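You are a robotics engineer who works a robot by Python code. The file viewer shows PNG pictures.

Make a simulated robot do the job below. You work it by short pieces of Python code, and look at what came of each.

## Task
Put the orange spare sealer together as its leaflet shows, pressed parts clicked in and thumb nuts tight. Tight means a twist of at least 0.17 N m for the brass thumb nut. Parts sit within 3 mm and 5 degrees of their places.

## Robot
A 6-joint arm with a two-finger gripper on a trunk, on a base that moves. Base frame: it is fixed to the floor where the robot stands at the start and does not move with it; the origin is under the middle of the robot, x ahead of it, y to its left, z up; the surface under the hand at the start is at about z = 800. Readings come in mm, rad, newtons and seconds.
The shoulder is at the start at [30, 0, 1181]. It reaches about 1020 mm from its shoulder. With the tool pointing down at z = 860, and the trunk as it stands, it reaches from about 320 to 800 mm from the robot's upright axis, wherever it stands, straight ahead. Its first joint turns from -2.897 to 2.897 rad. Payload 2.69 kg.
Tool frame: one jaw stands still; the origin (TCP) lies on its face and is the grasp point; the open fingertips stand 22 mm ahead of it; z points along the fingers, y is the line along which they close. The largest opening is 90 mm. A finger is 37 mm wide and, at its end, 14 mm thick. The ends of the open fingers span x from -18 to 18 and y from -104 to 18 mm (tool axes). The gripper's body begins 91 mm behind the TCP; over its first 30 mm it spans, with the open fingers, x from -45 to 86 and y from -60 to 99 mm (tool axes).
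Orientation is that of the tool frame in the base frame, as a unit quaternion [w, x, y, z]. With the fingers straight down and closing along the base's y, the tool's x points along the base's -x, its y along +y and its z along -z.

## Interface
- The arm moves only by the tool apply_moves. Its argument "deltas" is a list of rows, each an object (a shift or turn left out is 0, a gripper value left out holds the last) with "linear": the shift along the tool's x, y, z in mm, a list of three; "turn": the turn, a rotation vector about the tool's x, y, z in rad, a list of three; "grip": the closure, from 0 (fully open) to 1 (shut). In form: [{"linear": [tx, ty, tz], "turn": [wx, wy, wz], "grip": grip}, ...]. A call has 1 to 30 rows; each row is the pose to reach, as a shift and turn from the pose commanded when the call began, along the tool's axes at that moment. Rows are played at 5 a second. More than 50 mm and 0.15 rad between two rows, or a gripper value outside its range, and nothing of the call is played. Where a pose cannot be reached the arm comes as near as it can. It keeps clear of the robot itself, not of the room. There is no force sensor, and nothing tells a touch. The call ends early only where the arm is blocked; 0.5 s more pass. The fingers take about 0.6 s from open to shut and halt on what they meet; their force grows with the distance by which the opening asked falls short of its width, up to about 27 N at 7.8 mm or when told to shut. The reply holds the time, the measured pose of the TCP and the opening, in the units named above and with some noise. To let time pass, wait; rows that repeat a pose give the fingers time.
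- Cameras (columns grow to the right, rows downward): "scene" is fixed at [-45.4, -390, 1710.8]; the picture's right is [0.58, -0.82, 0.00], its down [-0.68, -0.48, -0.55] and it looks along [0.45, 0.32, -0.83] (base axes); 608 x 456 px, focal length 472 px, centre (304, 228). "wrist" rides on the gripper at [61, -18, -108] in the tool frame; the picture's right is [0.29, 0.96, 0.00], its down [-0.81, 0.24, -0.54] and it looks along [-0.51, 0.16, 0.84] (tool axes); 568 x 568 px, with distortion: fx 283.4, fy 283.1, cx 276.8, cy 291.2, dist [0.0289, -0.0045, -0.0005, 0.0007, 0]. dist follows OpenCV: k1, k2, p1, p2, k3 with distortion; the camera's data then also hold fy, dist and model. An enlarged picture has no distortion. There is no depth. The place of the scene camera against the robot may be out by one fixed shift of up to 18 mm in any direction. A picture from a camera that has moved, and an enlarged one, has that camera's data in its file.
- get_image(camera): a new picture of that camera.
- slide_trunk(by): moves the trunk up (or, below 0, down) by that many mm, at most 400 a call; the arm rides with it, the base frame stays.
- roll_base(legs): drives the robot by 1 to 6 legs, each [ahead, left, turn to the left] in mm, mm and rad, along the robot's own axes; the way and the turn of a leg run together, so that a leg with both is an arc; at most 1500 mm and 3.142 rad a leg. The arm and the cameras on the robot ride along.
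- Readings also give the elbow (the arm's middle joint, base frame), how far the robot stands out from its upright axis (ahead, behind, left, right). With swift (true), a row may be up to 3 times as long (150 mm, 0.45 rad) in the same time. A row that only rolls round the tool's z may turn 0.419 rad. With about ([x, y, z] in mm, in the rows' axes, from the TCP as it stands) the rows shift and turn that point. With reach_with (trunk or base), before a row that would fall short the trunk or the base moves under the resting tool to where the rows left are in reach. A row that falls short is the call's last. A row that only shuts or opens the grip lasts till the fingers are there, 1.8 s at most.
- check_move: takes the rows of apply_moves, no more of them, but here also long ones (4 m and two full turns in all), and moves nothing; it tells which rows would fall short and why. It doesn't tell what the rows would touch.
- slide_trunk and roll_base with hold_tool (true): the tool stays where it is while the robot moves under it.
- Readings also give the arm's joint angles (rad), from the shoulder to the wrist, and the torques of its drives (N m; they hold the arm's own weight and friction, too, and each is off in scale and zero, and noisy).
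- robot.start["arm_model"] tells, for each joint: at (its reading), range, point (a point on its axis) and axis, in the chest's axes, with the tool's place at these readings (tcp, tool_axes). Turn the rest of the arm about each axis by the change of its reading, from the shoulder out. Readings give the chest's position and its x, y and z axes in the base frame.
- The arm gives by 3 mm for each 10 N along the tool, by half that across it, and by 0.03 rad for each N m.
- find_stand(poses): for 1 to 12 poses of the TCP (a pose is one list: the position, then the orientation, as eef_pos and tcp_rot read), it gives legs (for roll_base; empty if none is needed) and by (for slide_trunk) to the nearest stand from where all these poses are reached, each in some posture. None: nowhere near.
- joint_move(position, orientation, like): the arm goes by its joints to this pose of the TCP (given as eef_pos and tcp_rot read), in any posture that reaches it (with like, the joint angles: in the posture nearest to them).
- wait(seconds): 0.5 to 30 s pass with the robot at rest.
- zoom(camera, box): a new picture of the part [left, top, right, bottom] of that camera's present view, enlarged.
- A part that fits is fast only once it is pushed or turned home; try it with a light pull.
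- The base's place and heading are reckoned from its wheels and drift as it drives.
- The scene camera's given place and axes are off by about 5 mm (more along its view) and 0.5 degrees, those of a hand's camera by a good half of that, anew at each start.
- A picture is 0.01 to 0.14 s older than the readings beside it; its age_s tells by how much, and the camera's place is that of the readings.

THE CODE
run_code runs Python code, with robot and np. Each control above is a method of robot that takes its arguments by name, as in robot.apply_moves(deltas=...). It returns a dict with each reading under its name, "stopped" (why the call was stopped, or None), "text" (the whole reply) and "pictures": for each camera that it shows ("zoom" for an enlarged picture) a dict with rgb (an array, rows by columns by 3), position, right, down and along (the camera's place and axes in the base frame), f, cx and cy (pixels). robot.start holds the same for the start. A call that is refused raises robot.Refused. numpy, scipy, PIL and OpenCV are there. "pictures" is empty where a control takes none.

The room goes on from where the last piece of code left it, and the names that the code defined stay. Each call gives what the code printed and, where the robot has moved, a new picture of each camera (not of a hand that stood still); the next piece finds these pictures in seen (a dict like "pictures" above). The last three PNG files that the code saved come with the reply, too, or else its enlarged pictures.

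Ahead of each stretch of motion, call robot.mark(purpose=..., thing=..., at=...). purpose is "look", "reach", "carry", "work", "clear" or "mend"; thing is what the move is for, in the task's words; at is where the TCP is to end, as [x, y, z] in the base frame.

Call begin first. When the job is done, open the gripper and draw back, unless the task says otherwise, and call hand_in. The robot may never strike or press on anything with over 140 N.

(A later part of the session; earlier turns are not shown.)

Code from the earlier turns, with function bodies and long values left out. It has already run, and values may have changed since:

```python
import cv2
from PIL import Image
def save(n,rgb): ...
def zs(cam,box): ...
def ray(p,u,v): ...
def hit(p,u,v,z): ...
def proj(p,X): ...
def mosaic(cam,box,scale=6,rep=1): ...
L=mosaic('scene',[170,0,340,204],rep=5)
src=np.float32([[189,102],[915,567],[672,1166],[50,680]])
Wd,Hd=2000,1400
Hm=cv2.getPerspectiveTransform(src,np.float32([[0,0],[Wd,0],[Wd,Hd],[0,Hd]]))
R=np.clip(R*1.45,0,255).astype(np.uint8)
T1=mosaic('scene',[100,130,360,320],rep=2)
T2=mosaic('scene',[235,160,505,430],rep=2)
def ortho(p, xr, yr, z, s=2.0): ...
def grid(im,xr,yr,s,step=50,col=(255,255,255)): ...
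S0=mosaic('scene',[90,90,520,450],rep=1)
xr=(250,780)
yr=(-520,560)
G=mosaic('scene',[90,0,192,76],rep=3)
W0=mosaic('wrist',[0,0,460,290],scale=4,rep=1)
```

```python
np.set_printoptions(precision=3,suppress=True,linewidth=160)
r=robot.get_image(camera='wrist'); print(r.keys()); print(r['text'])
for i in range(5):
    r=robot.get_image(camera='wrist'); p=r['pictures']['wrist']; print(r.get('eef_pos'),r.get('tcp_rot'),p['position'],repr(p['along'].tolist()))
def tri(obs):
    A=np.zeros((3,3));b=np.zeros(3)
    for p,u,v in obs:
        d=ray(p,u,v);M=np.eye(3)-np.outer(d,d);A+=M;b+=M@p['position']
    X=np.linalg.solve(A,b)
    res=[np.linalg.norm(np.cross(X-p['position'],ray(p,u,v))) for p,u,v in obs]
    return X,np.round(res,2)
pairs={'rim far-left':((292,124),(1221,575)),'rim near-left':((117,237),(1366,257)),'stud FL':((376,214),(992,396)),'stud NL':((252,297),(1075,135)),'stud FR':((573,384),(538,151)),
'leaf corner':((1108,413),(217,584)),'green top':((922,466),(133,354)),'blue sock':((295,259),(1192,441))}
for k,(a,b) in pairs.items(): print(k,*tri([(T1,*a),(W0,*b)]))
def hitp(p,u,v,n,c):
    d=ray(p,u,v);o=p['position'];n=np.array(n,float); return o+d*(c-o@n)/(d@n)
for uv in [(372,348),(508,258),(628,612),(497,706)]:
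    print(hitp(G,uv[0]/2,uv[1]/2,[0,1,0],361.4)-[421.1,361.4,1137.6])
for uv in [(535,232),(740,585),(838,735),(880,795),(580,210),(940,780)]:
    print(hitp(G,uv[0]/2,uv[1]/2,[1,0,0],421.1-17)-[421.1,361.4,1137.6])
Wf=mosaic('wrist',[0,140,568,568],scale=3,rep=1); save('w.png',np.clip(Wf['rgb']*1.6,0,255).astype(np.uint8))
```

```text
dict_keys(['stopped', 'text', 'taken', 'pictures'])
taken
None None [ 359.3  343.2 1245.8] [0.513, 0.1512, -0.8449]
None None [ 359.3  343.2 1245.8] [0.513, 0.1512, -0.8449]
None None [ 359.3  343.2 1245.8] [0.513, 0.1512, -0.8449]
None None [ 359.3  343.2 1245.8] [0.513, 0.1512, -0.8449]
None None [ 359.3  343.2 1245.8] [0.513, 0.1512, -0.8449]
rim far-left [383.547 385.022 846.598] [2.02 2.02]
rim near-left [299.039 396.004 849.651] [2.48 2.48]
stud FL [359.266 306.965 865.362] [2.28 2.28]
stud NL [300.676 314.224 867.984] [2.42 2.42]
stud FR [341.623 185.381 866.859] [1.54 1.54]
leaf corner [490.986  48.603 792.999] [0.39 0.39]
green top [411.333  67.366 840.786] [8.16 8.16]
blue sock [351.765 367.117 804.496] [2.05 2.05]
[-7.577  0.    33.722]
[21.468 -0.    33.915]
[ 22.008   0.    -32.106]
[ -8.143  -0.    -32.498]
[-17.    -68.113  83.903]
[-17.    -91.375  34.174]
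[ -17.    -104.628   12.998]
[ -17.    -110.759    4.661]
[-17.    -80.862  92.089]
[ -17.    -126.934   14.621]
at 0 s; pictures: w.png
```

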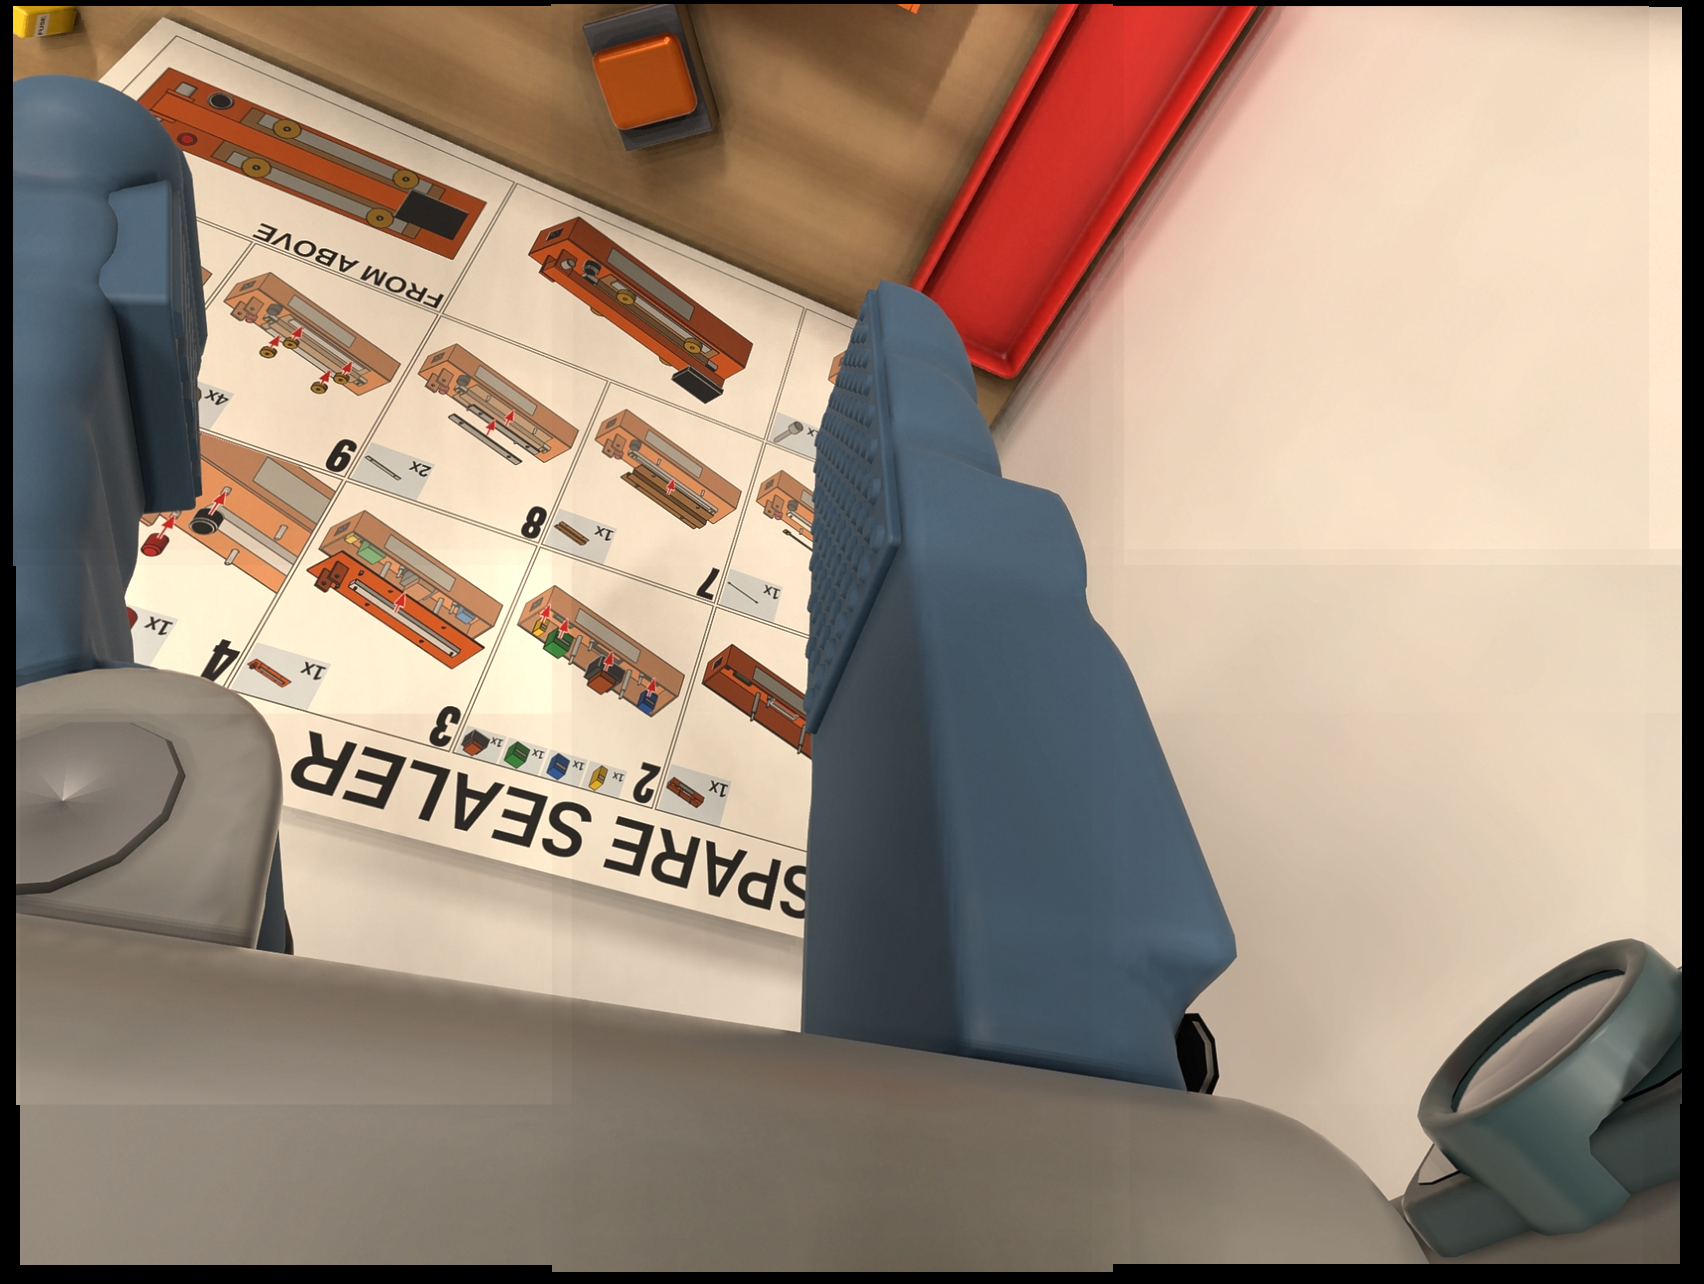

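```python
from scipy.spatial.transform import Rotation as Rot, Slerp
from scipy.optimize import least_squares
def q2R(q): return Rot.from_quat([q[1],q[2],q[3],q[0]]).as_matrix()
def R2q(R):
    q=Rot.from_matrix(R).as_quat(); return [float(q[3]),float(q[0]),float(q[1]),float(q[2])]
def Rz(a): return Rot.from_rotvec([0,0,a]).as_matrix()
def Rx(a): return Rot.from_rotvec([a,0,0]).as_matrix()
def Ry(a): return Rot.from_rotvec([0,a,0]).as_matrix()
RD=np.diag([-1.,1,-1])
def down(yaw_deg): return Rz(np.radians(yaw_deg))@RD
AM=robot.start['arm_model']
def fk(q):
    R=np.eye(3);t=np.zeros(3)
    for i in range(7):
        a=np.array(AM['axis'][i]); 
        if np.linalg.norm(a)<.5: continue
        a=a/np.linalg.norm(a);p=np.array(AM['point'][i]);Ri=Rot.from_rotvec(a*(q[i]-AM['at'][i])).as_matrix()
        t=t+R@(p-Ri@p);R=R@Ri
    U,_,V=np.linalg.svd(np.array(AM['tool_axes']).T)
    return R@np.array(AM['tcp'])+t, R@(U@V)
def ik(p,R,q0,chest):
    idx=[0,1,3,4,5,6]
    def f(x):
        q=np.zeros(7);q[idx]=x;pp,RR=fk(q)
        return np.r_[pp+chest-p,200*Rot.from_matrix(RR@R.T).as_rotvec()]
    s=least_squares(f,np.array(q0)[idx]);q=np.zeros(7);q[idx]=s.x
    return q,np.linalg.norm(s.fun)
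P0=np.array(robot.start['eef_pos']);R0=q2R(robot.start['tcp_rot'])
def row(p,R,pc,Rc,g=None):
    d={'linear':(Rc.T@(np.array(p)-pc)).tolist(),'turn':Rot.from_matrix(Rc.T@R).as_rotvec().tolist()}
    if g is not None: d['grip']=float(g)
    return d
ch=np.array(robot.start['chest position'])
for z in [822,900,1000]:
  for r_ in [280,300,320,340,700,780,800,820]:
    q,e=ik(np.array([r_,0,z]),RD,robot.start['joint angles'],ch)
    print(z,r_,q,round(e,1))
for r_ in [300,340,800]:
    c=robot.check_move(deltas=[row([500,0,1000],RD,P0,R0),row([r_,0,950],RD,P0,R0),row([r_,0,822],RD,P0,R0)]); print(c['text'])
xr=(120,480);yr=(-520,200)
save('o.png',grid(np.clip(ortho(S0,xr,yr,800,2.5)*1.3,0,255).astype(np.uint8),xr,yr,2.5))
```

```text
822 280 [ 0.003  0.823  0.     2.625  0.006 -0.304 -0.008] 0.0
822 300 [ 0.002  0.811  0.     2.575  0.007 -0.242 -0.009] 0.0
822 320 [ 0.002  0.803  0.     2.524  0.009 -0.184 -0.011] 0.0
822 340 [ 0.002  0.8    0.     2.472  0.013 -0.128 -0.015] 0.0
822 700 [ 0.001  1.157  0.     1.245 -0.003  0.742  0.001] 0.0
822 780 [ 0.001  1.393  0.     0.71  -0.002  1.041  0.   ] 0.0
822 800 [ 0.001  1.52   0.     0.436 -0.002  1.188 -0.   ] 0.0
822 820 [ 0.001  1.63   0.     0.202 -0.002  1.276 -0.   ] 9.4
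900 280 [ 0.002  0.52   0.     2.691  0.025 -0.068 -0.027] 0.0
900 300 [ 0.002  0.525  0.     2.637  0.089 -0.019 -0.091] 0.0
900 320 [ 0.002  0.533  0.     2.583 -0.062  0.028  0.06 ] 0.0
900 340 [ 0.002  0.544  0.     2.528 -0.024  0.072  0.022] 0.0
900 700 [ 0.001  1.02   0.     1.292 -0.002  0.832  0.001] 0.0
900 780 [ 0.001  1.252  0.     0.79  -0.002  1.102  0.   ] 0.0
900 800 [ 0.001  1.353  0.     0.576 -0.002  1.215 -0.   ] 0.0
900 820 [ 0.001  1.531  0.     0.202 -0.002  1.395 -0.   ] 4.1
1000 280 [ 0.001  0.127  0.     2.684 -0.005  0.333  0.003] 0.0
1000 300 [ 0.001  0.16   0.     2.631 -0.005  0.353  0.003] 0.0
1000 320 [ 0.001  0.193  0.     2.577 -0.005  0.374  0.003] 0.0
1000 340 [ 0.001  0.226  0.     2.522 -0.004  0.396  0.003] 0.0
1000 700 [ 0.001  0.873  0.     1.288 -0.002  0.984  0.001] 0.0
1000 780 [ 0.     1.122  0.     0.782 -0.002  1.239  0.   ] 0.0
1000 800 [ 0.     1.229  0.     0.564 -0.002  1.351 -0.   ] 0.0
1000 820 [ 0.     1.404  0.     0.202 -0.002  1.52  -0.   ] 4.6
would fall short: row 2, 3 (row 2: joint 3 at its end (1 is at the shoulder); short by 31.0 mm and 0.0 rad; the last pose is in reach with the trunk moved by 50.0 mm; with reach_with the robot looks for a place from which the rows are in reach)
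every row is in reach
every row is in reach
at 0 s; pictures: scene, wrist, o.png
```

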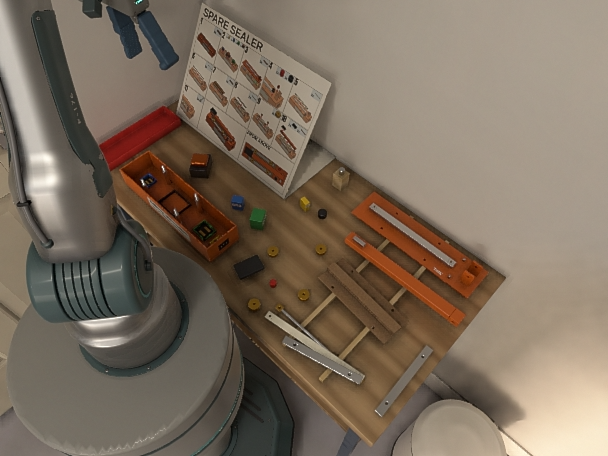

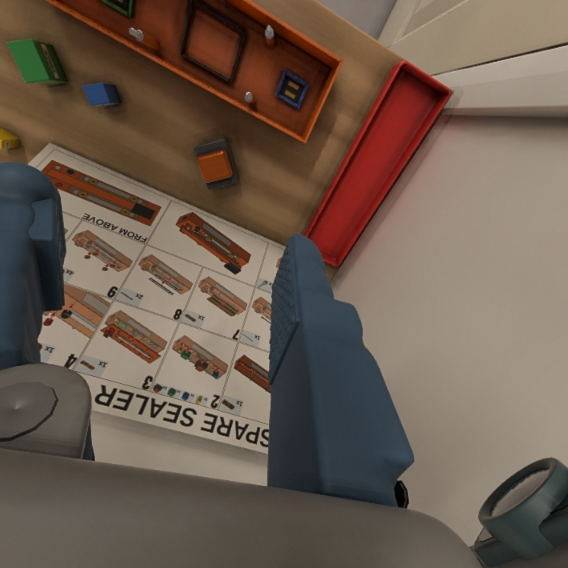

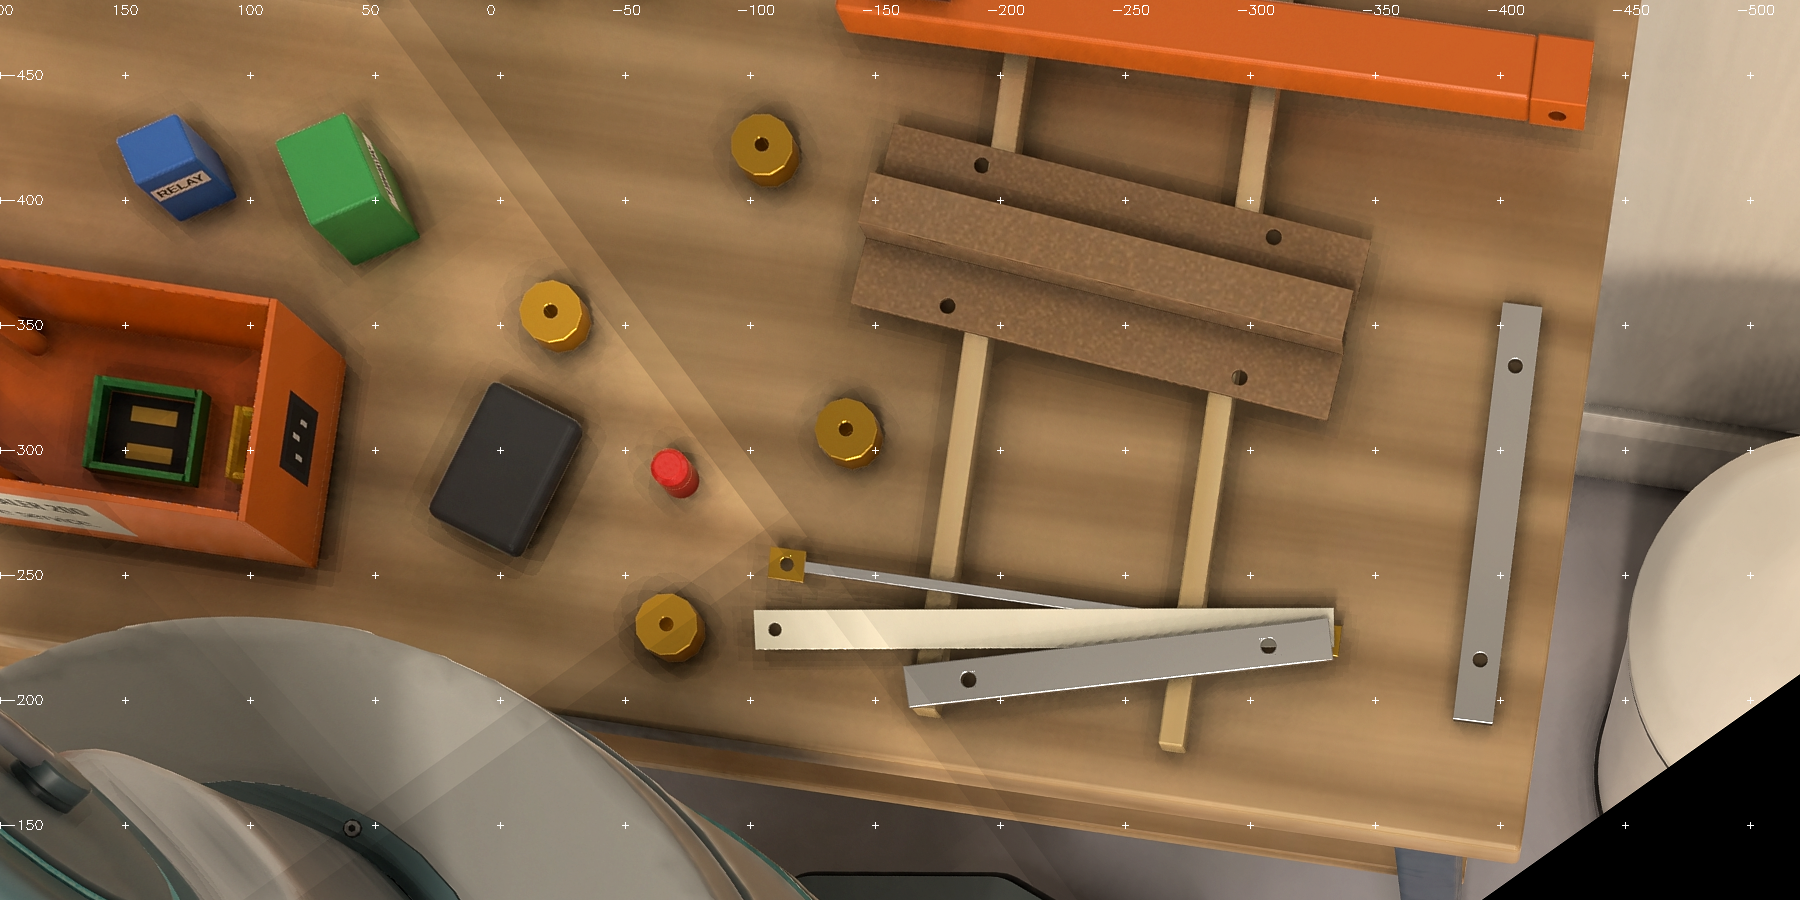

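```python
robot.mark(purpose='reach',thing='the sealer parts on the table (stand back to reach them all)',at=[281,361,988])
r=robot.roll_base(legs=[[-140,0,0]]); print(r['text'])
if r['stopped'] is None:
    r=robot.slide_trunk(by=-150); print(r['text'])
```

```text
time_s: 1.7
eef_pos: [277.8, 360.1, 1139.3]
tcp_rot: [-0.001, 0.0, 1.0, -0.001]
opening: 90.1
joint angles: [-0.747, 0.387, 0.0, 1.74, 0.0, 1.016, 0.747]
joint torques: [1.14, -24.39, -1.52, -12.27, -0.02, 0.0, 0.03]
elbow: [27.1, 126.3, 1540.2]
trunk travel left (down, up): [-250.0, 290.0]
robot x, y, heading: [-138.3, 1.5, -0.003]
stands out: [481.0, 270.0, 474.0, 270.0]
chest position: [-138.1, 2.0, 1181.4]
chest axes: [[1.0, 0.0013, -0.0019], [-0.0013, 1.0, -0.0017], [0.0019, 0.0017, 1.0]]
time_s: 4.1
eef_pos: [278.7, 361.0, 990.3]
tcp_rot: [-0.001, 0.0, 1.0, -0.001]
opening: 90.1
joint angles: [-0.747, 0.387, 0.0, 1.737, 0.0, 1.018, 0.747]
joint torques: [0.54, -24.85, -1.65, -11.72, -0.01, -0.16, 0.12]
elbow: [27.8, 127.1, 1391.7]
trunk travel left (down, up): [-100.0, 440.0]
robot x, y, heading: [-138.2, 1.5, -0.003]
stands out: [481.0, 270.0, 474.0, 270.0]
chest position: [-138.9, 1.5, 1031.2]
chest axes: [[1.0, 0.0012, -0.0022], [-0.0012, 1.0, -0.0017], [0.0022, 0.0017, 1.0]]
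at 4 s; pictures: scene, wrist
```

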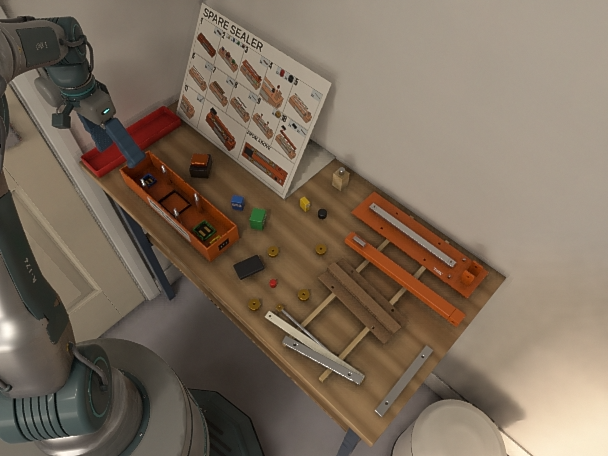

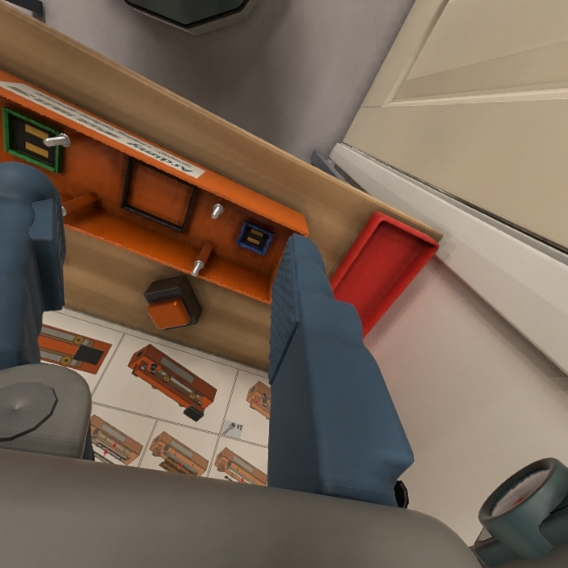

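```python
import time, pickle
rs=[]
for i in range(4):
    r=robot.wait(seconds=0.5); p=robot.get_image(camera='wrist')['pictures']['wrist']
    print(r['eef_pos'],r['tcp_rot'],r['opening'],r['joint torques'],p['position'],p['along'],p['right'].tolist())
t=time.time()
def mosaic(cam,box=None,scale=3,rep=1):
    base=robot.get_image(camera=cam)['pictures'][cam]
    H,W=base['rgb'].shape[:2]
    if box is None: box=[0,0,W,H]
    tw,th=int(W/scale),int(H/scale)
    l,t,r,b=[int(v) for v in box]
    l=max(l,0);t=max(t,0);r=min(r,W);b=min(b,H)
    out=np.zeros(((b-t)*scale,(r-l)*scale,3),np.float32); wt=np.zeros(out.shape[:2],np.float32)
    P={k:base[k] for k in ['position','right','down','along']}
    P['f']=base['f']*scale; P['cx']=(base['cx']-l)*scale; P['cy']=(base['cy']-t)*scale; P['cam']=cam
    def st(a,b,w,M):
        if b-a<=w: return [max(0,min(a,M-w))]
        n=int(np.ceil((b-a-w)/(w-14)))+1
        return sorted(set(int(round(v)) for v in np.linspace(a,b-w,n)))
    def M(p):
        K=np.array([[p['f'],0,p['cx']],[0,p.get('fy',p['f']),p['cy']],[0,0,1]]); R=np.array([p['right'],p['down'],p['along']]); return K@R
    ref=base['rgb'].astype(np.float32)
    for y in st(t,b,th,H):
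        for x in st(l,r,tw,W):
          for _ in range(rep):
            z=zs(cam,[x,y,x+tw,y+th])
            Hm=M(P)@np.linalg.inv(M(z))
            zi=z['rgb'].astype(np.float32)
            zi*=np.clip(ref[y:y+th,x:x+tw].mean((0,1))/zi.mean((0,1)),0.3,3)
            im=cv2.warpPerspective(zi,Hm,out.shape[1::-1],flags=cv2.INTER_CUBIC,borderMode=cv2.BORDER_REPLICATE)
            h,w_=zi.shape[:2]
            w=np.outer(np.clip(np.minimum(np.arange(h),np.arange(h)[::-1])-1,0,25),np.clip(np.minimum(np.arange(w_),np.arange(w_)[::-1])-1,0,25)).astype(np.float32)
            w=cv2.warpPerspective(w,Hm,out.shape[1::-1])
            out+=im*w[...,None]; wt+=w
    P['rgb']=np.clip(out/np.maximum(wt,1e-6)[...,None],0,255).astype(np.uint8)
    return P
def br(im,g=1.4): return np.clip(im.astype(np.float32)*g,0,255).astype(np.uint8)
z=zs('wrist',[100,100,242,242]); print({a:b for a,b in z.items() if a!='rgb'})
z=zs('wrist',[0,0,142,142]); print({a:b for a,b in z.items() if a!='rgb'})
W1=mosaic('wrist',[0,60,460,460],scale=4); save('w.png',br(W1['rgb'],1.6)); print(time.time()-t)
G=mosaic('scene',[40,60,190,190],scale=6,rep=2); save('g.png',br(G['rgb'],1.7))
```

```text
[278.6, 360.9, 989.8] [-0.001, 0.0, 1.0, -0.001] 90.1 [0.63, -25.33, -1.23, -11.78, 0.04, -0.07, 0.08] [ 218.   342.1 1097.2] [ 0.511  0.153 -0.846] [-0.2895, 0.9572, -0.0019]
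[278.6, 360.9, 989.8] [-0.001, 0.0, 1.0, -0.001] 90.1 [0.69, -25.27, -1.6, -12.0, 0.08, -0.07, 0.07] [ 219.1  343.2 1097.5] [ 0.51   0.153 -0.847] [-0.291, 0.9567, -0.002]
[278.6, 361.4, 988.4] [-0.001, 0.0, 1.0, -0.001] 90.1 [0.84, -25.43, -1.6, -11.71, 0.02, -0.1, 0.07] [ 219.1  343.2 1097.5] [ 0.51   0.153 -0.847] [-0.291, 0.9567, -0.002]
[278.6, 361.4, 988.4] [-0.001, 0.0, 1.0, -0.001] 90.1 [0.8, -25.28, -1.61, -11.8, 0.06, -0.1, 0.1] [ 219.1  343.2 1097.5] [ 0.51   0.153 -0.847] [-0.291, 0.9567, -0.002]
{'position': array([ 219.1,  343.2, 1097.5]), 'right': array([-0.291,  0.957, -0.002]), 'down': array([0.81 , 0.247, 0.532]), 'along': array([ 0.51 ,  0.153, -0.847]), 'f': 1144.9, 'cx': 707.0, 'cy': 763.7, 'age_s': 0.024}
{'position': array([ 219.1,  343.2, 1097.5]), 'right': array([-0.291,  0.957, -0.002]), 'down': array([0.81 , 0.247, 0.532]), 'along': array([ 0.51 ,  0.153, -0.847]), 'f': 1162.0, 'cx': 1106.1, 'cy': 1162.3, 'age_s': 0.024}
18.207802295684814
at 6 s; pictures: scene, wrist, w.png, g.png
```

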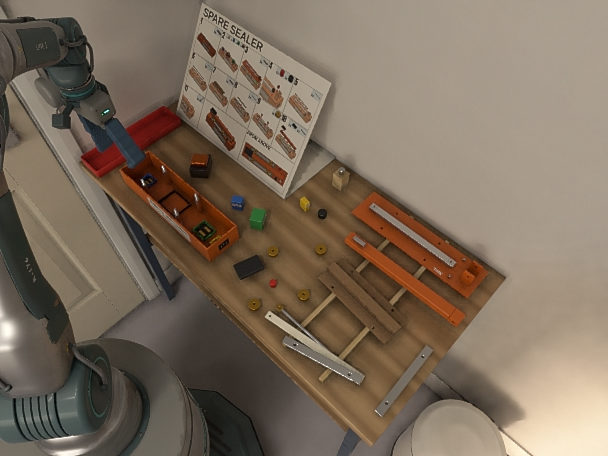

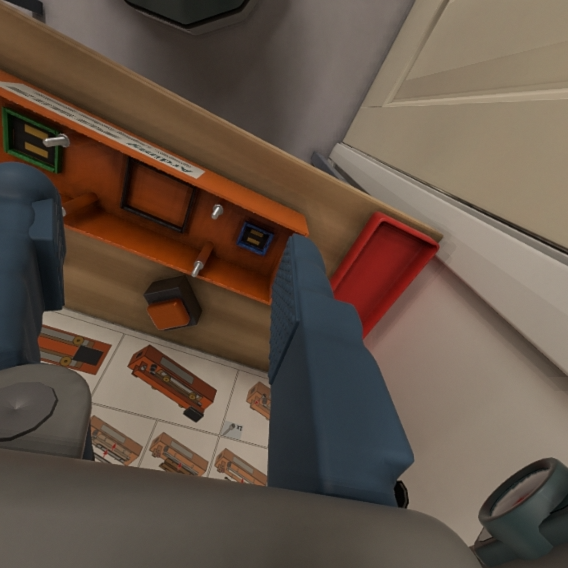

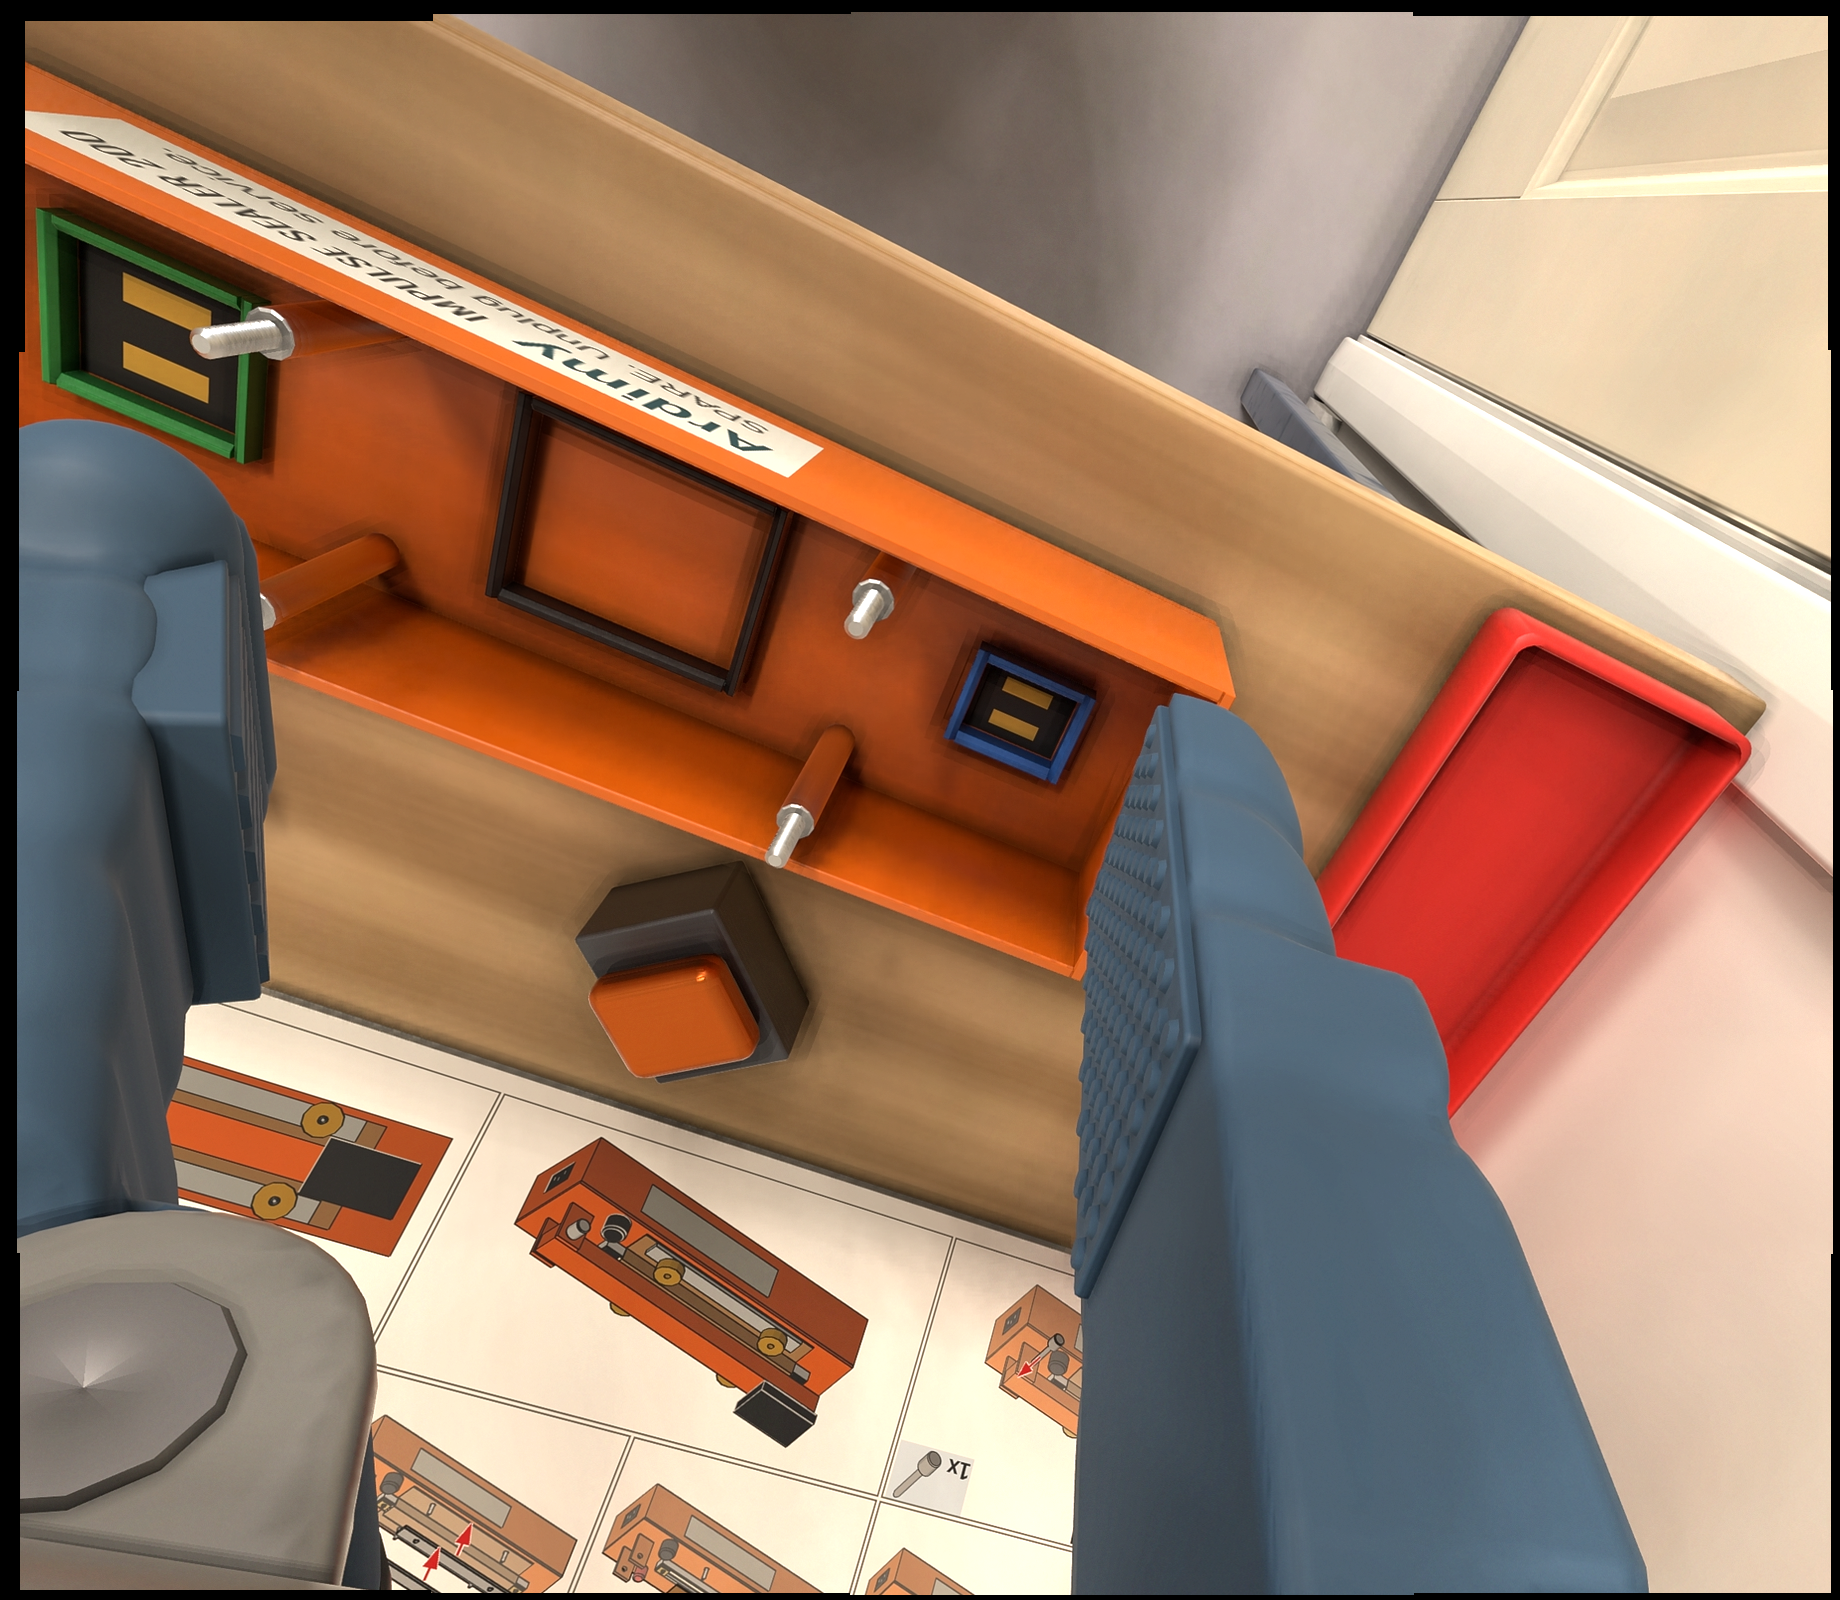

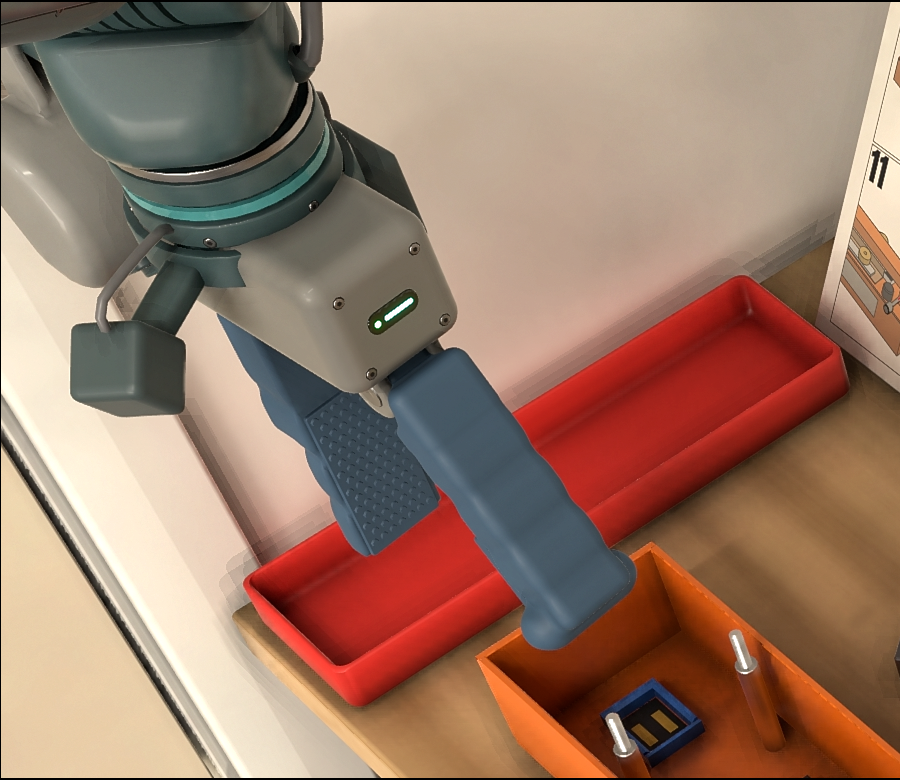

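```python
ST={'p':np.array([278.6,361.1,989.4]),'R':down(0),'g':0.0,'r':r}
ST['R']=q2R([-0.001,0.0,1.0,-0.001])
LOG=[]
def yaw_of(R): return np.degrees(np.arctan2(-R[0,1],R[1,1]))
def rep(r,short=False):
    p=np.array(r['eef_pos']);R=q2R(r['tcp_rot'])
    print('t',r['time_s'],'pos',p,'err',p-ST['p'],'rot err mrad',np.round(1000*Rot.from_matrix(R@ST['R'].T).as_rotvec()),'yaw %.2f'%yaw_of(R),'open',r['opening'],'stop',r['stopped'])
    if not short: print('   q',r['joint angles'],'tau',r['joint torques'],'chest',r['chest position'])
def play(poses,short=False,quiet=False):
    # poses: list of (p,R,g)
    for i in range(0,len(poses),30):
        ch_=poses[i:i+30]
        rows=[row(p,R,ST['p'],ST['R'],g) for p,R,g in ch_]
        r=robot.apply_moves(deltas=rows)
        ST['p']=np.array(ch_[-1][0],float);ST['R']=ch_[-1][1];ST['g']=ch_[-1][2];ST['r']=r
        LOG.append((ST['p'].copy(),ST['R'].copy(),ST['g'],{k:v for k,v in r.items() if k!='pictures'}))
        if r['stopped'] is not None or 'short' in r['text']:
            print('!!',r['text']); raise RuntimeError('stopped')
    if not quiet: rep(r,short)
    return r
def path(wps,v=42,w=0.135,blend=25,ease=True):
    # wps: list of (p,R,g); None holds the last. Corners are rounded, ends eased.
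    P=[ST['p']];Rs=[ST['R']];Gs=[ST['g']]
    for p,R,g in wps:
        P.append(P[-1] if p is None else np.array(p,float));Rs.append(Rs[-1] if R is None else R);Gs.append(Gs[-1] if g is None else g)
    L=[max(np.linalg.norm(P[i+1]-P[i])/v,Rot.from_matrix(Rs[i].T@Rs[i+1]).magnitude()/w,1e-3) for i in range(len(P)-1)]
    S=np.r_[0,np.cumsum(L)];tot=S[-1]
    sl=Slerp(S,Rot.from_matrix(np.array(Rs)));P=np.array(P)
    def pos(s):
        p=np.array([np.interp(s,S,P[:,k]) for k in range(3)])
        for i in range(1,len(P)-1):
            va=(P[i]-P[i-1])/L[i-1];vb=(P[i+1]-P[i])/L[i]
            h=min(blend/max(np.linalg.norm(va),np.linalg.norm(vb),1e-6),L[i-1]/2,L[i]/2)
            if abs(s-S[i])<h: p=p+(vb-va)*(h-abs(s-S[i]))**2/(4*h)
        return p
    a=min(1.5,tot) if ease else 0
    n=max(1,int(np.ceil(tot+a-1e-6)));out=[]
    for k in range(1,n+1):
        T=tot+a;t=T*k/n
        if a>0 and t<a: s=t*t/(2*a)
        elif a>0 and t>T-a: s=tot-(T-t)**2/(2*a)
        else: s=t-a/2
        s=min(max(s,0),tot)
        out.append((pos(s),sl(s).as_matrix(),float(np.interp(s,S,Gs))))
    return out
def go(*wps,**k):
    sh=k.pop('short',False)
    return play(path(list(wps),**k),short=sh)
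VIEWS={}
def view(name,box=[0,0,460,420],scale=4,g=1.5,show=True):
    V=mosaic('wrist',box,scale=scale); V['cmd']=(ST['p'].copy(),ST['R'].copy(),ST['g']); V['r']={k:v for k,v in ST['r'].items() if k!='pictures'}
    VIEWS[name]=V
    if show: save(name+'.png',br(V['rgb'],g))
    return V
W1['cmd']=(ST['p'].copy(),ST['R'].copy(),0); VIEWS['W1']=W1; VIEWS['W0']=W0
robot.mark(purpose='reach',thing='yellow fuse',at=[493,-12,840])
go(([380,165,975],down(25),0.45))
W2=view('W2',[0,0,568,420])
c=proj(S0,ST['p'])/6+[90,90]; print(c)
G2=mosaic('scene',[c[0]-70,c[1]-70,c[0]+60,c[1]+40],scale=6,rep=1); save('g.png',br(G2['rgb'],1.7))
```

```text
t 8.6 pos [378.6 166.2 976.6] err [-1.4  1.2  1.6] rot err mrad [-2. -0. -1.] yaw 24.96 open 49.4 stop None
   q [-0.325, 0.37, 0.0, 1.805, -0.002, 0.967, -0.108] tau [0.79, -23.87, -1.4, -11.53, 0.03, -0.1, 0.07] chest [-138.2, 0.4, 1030.9]
[204.724 155.095]
at 9 s; pictures: scene, wrist, g.png
```

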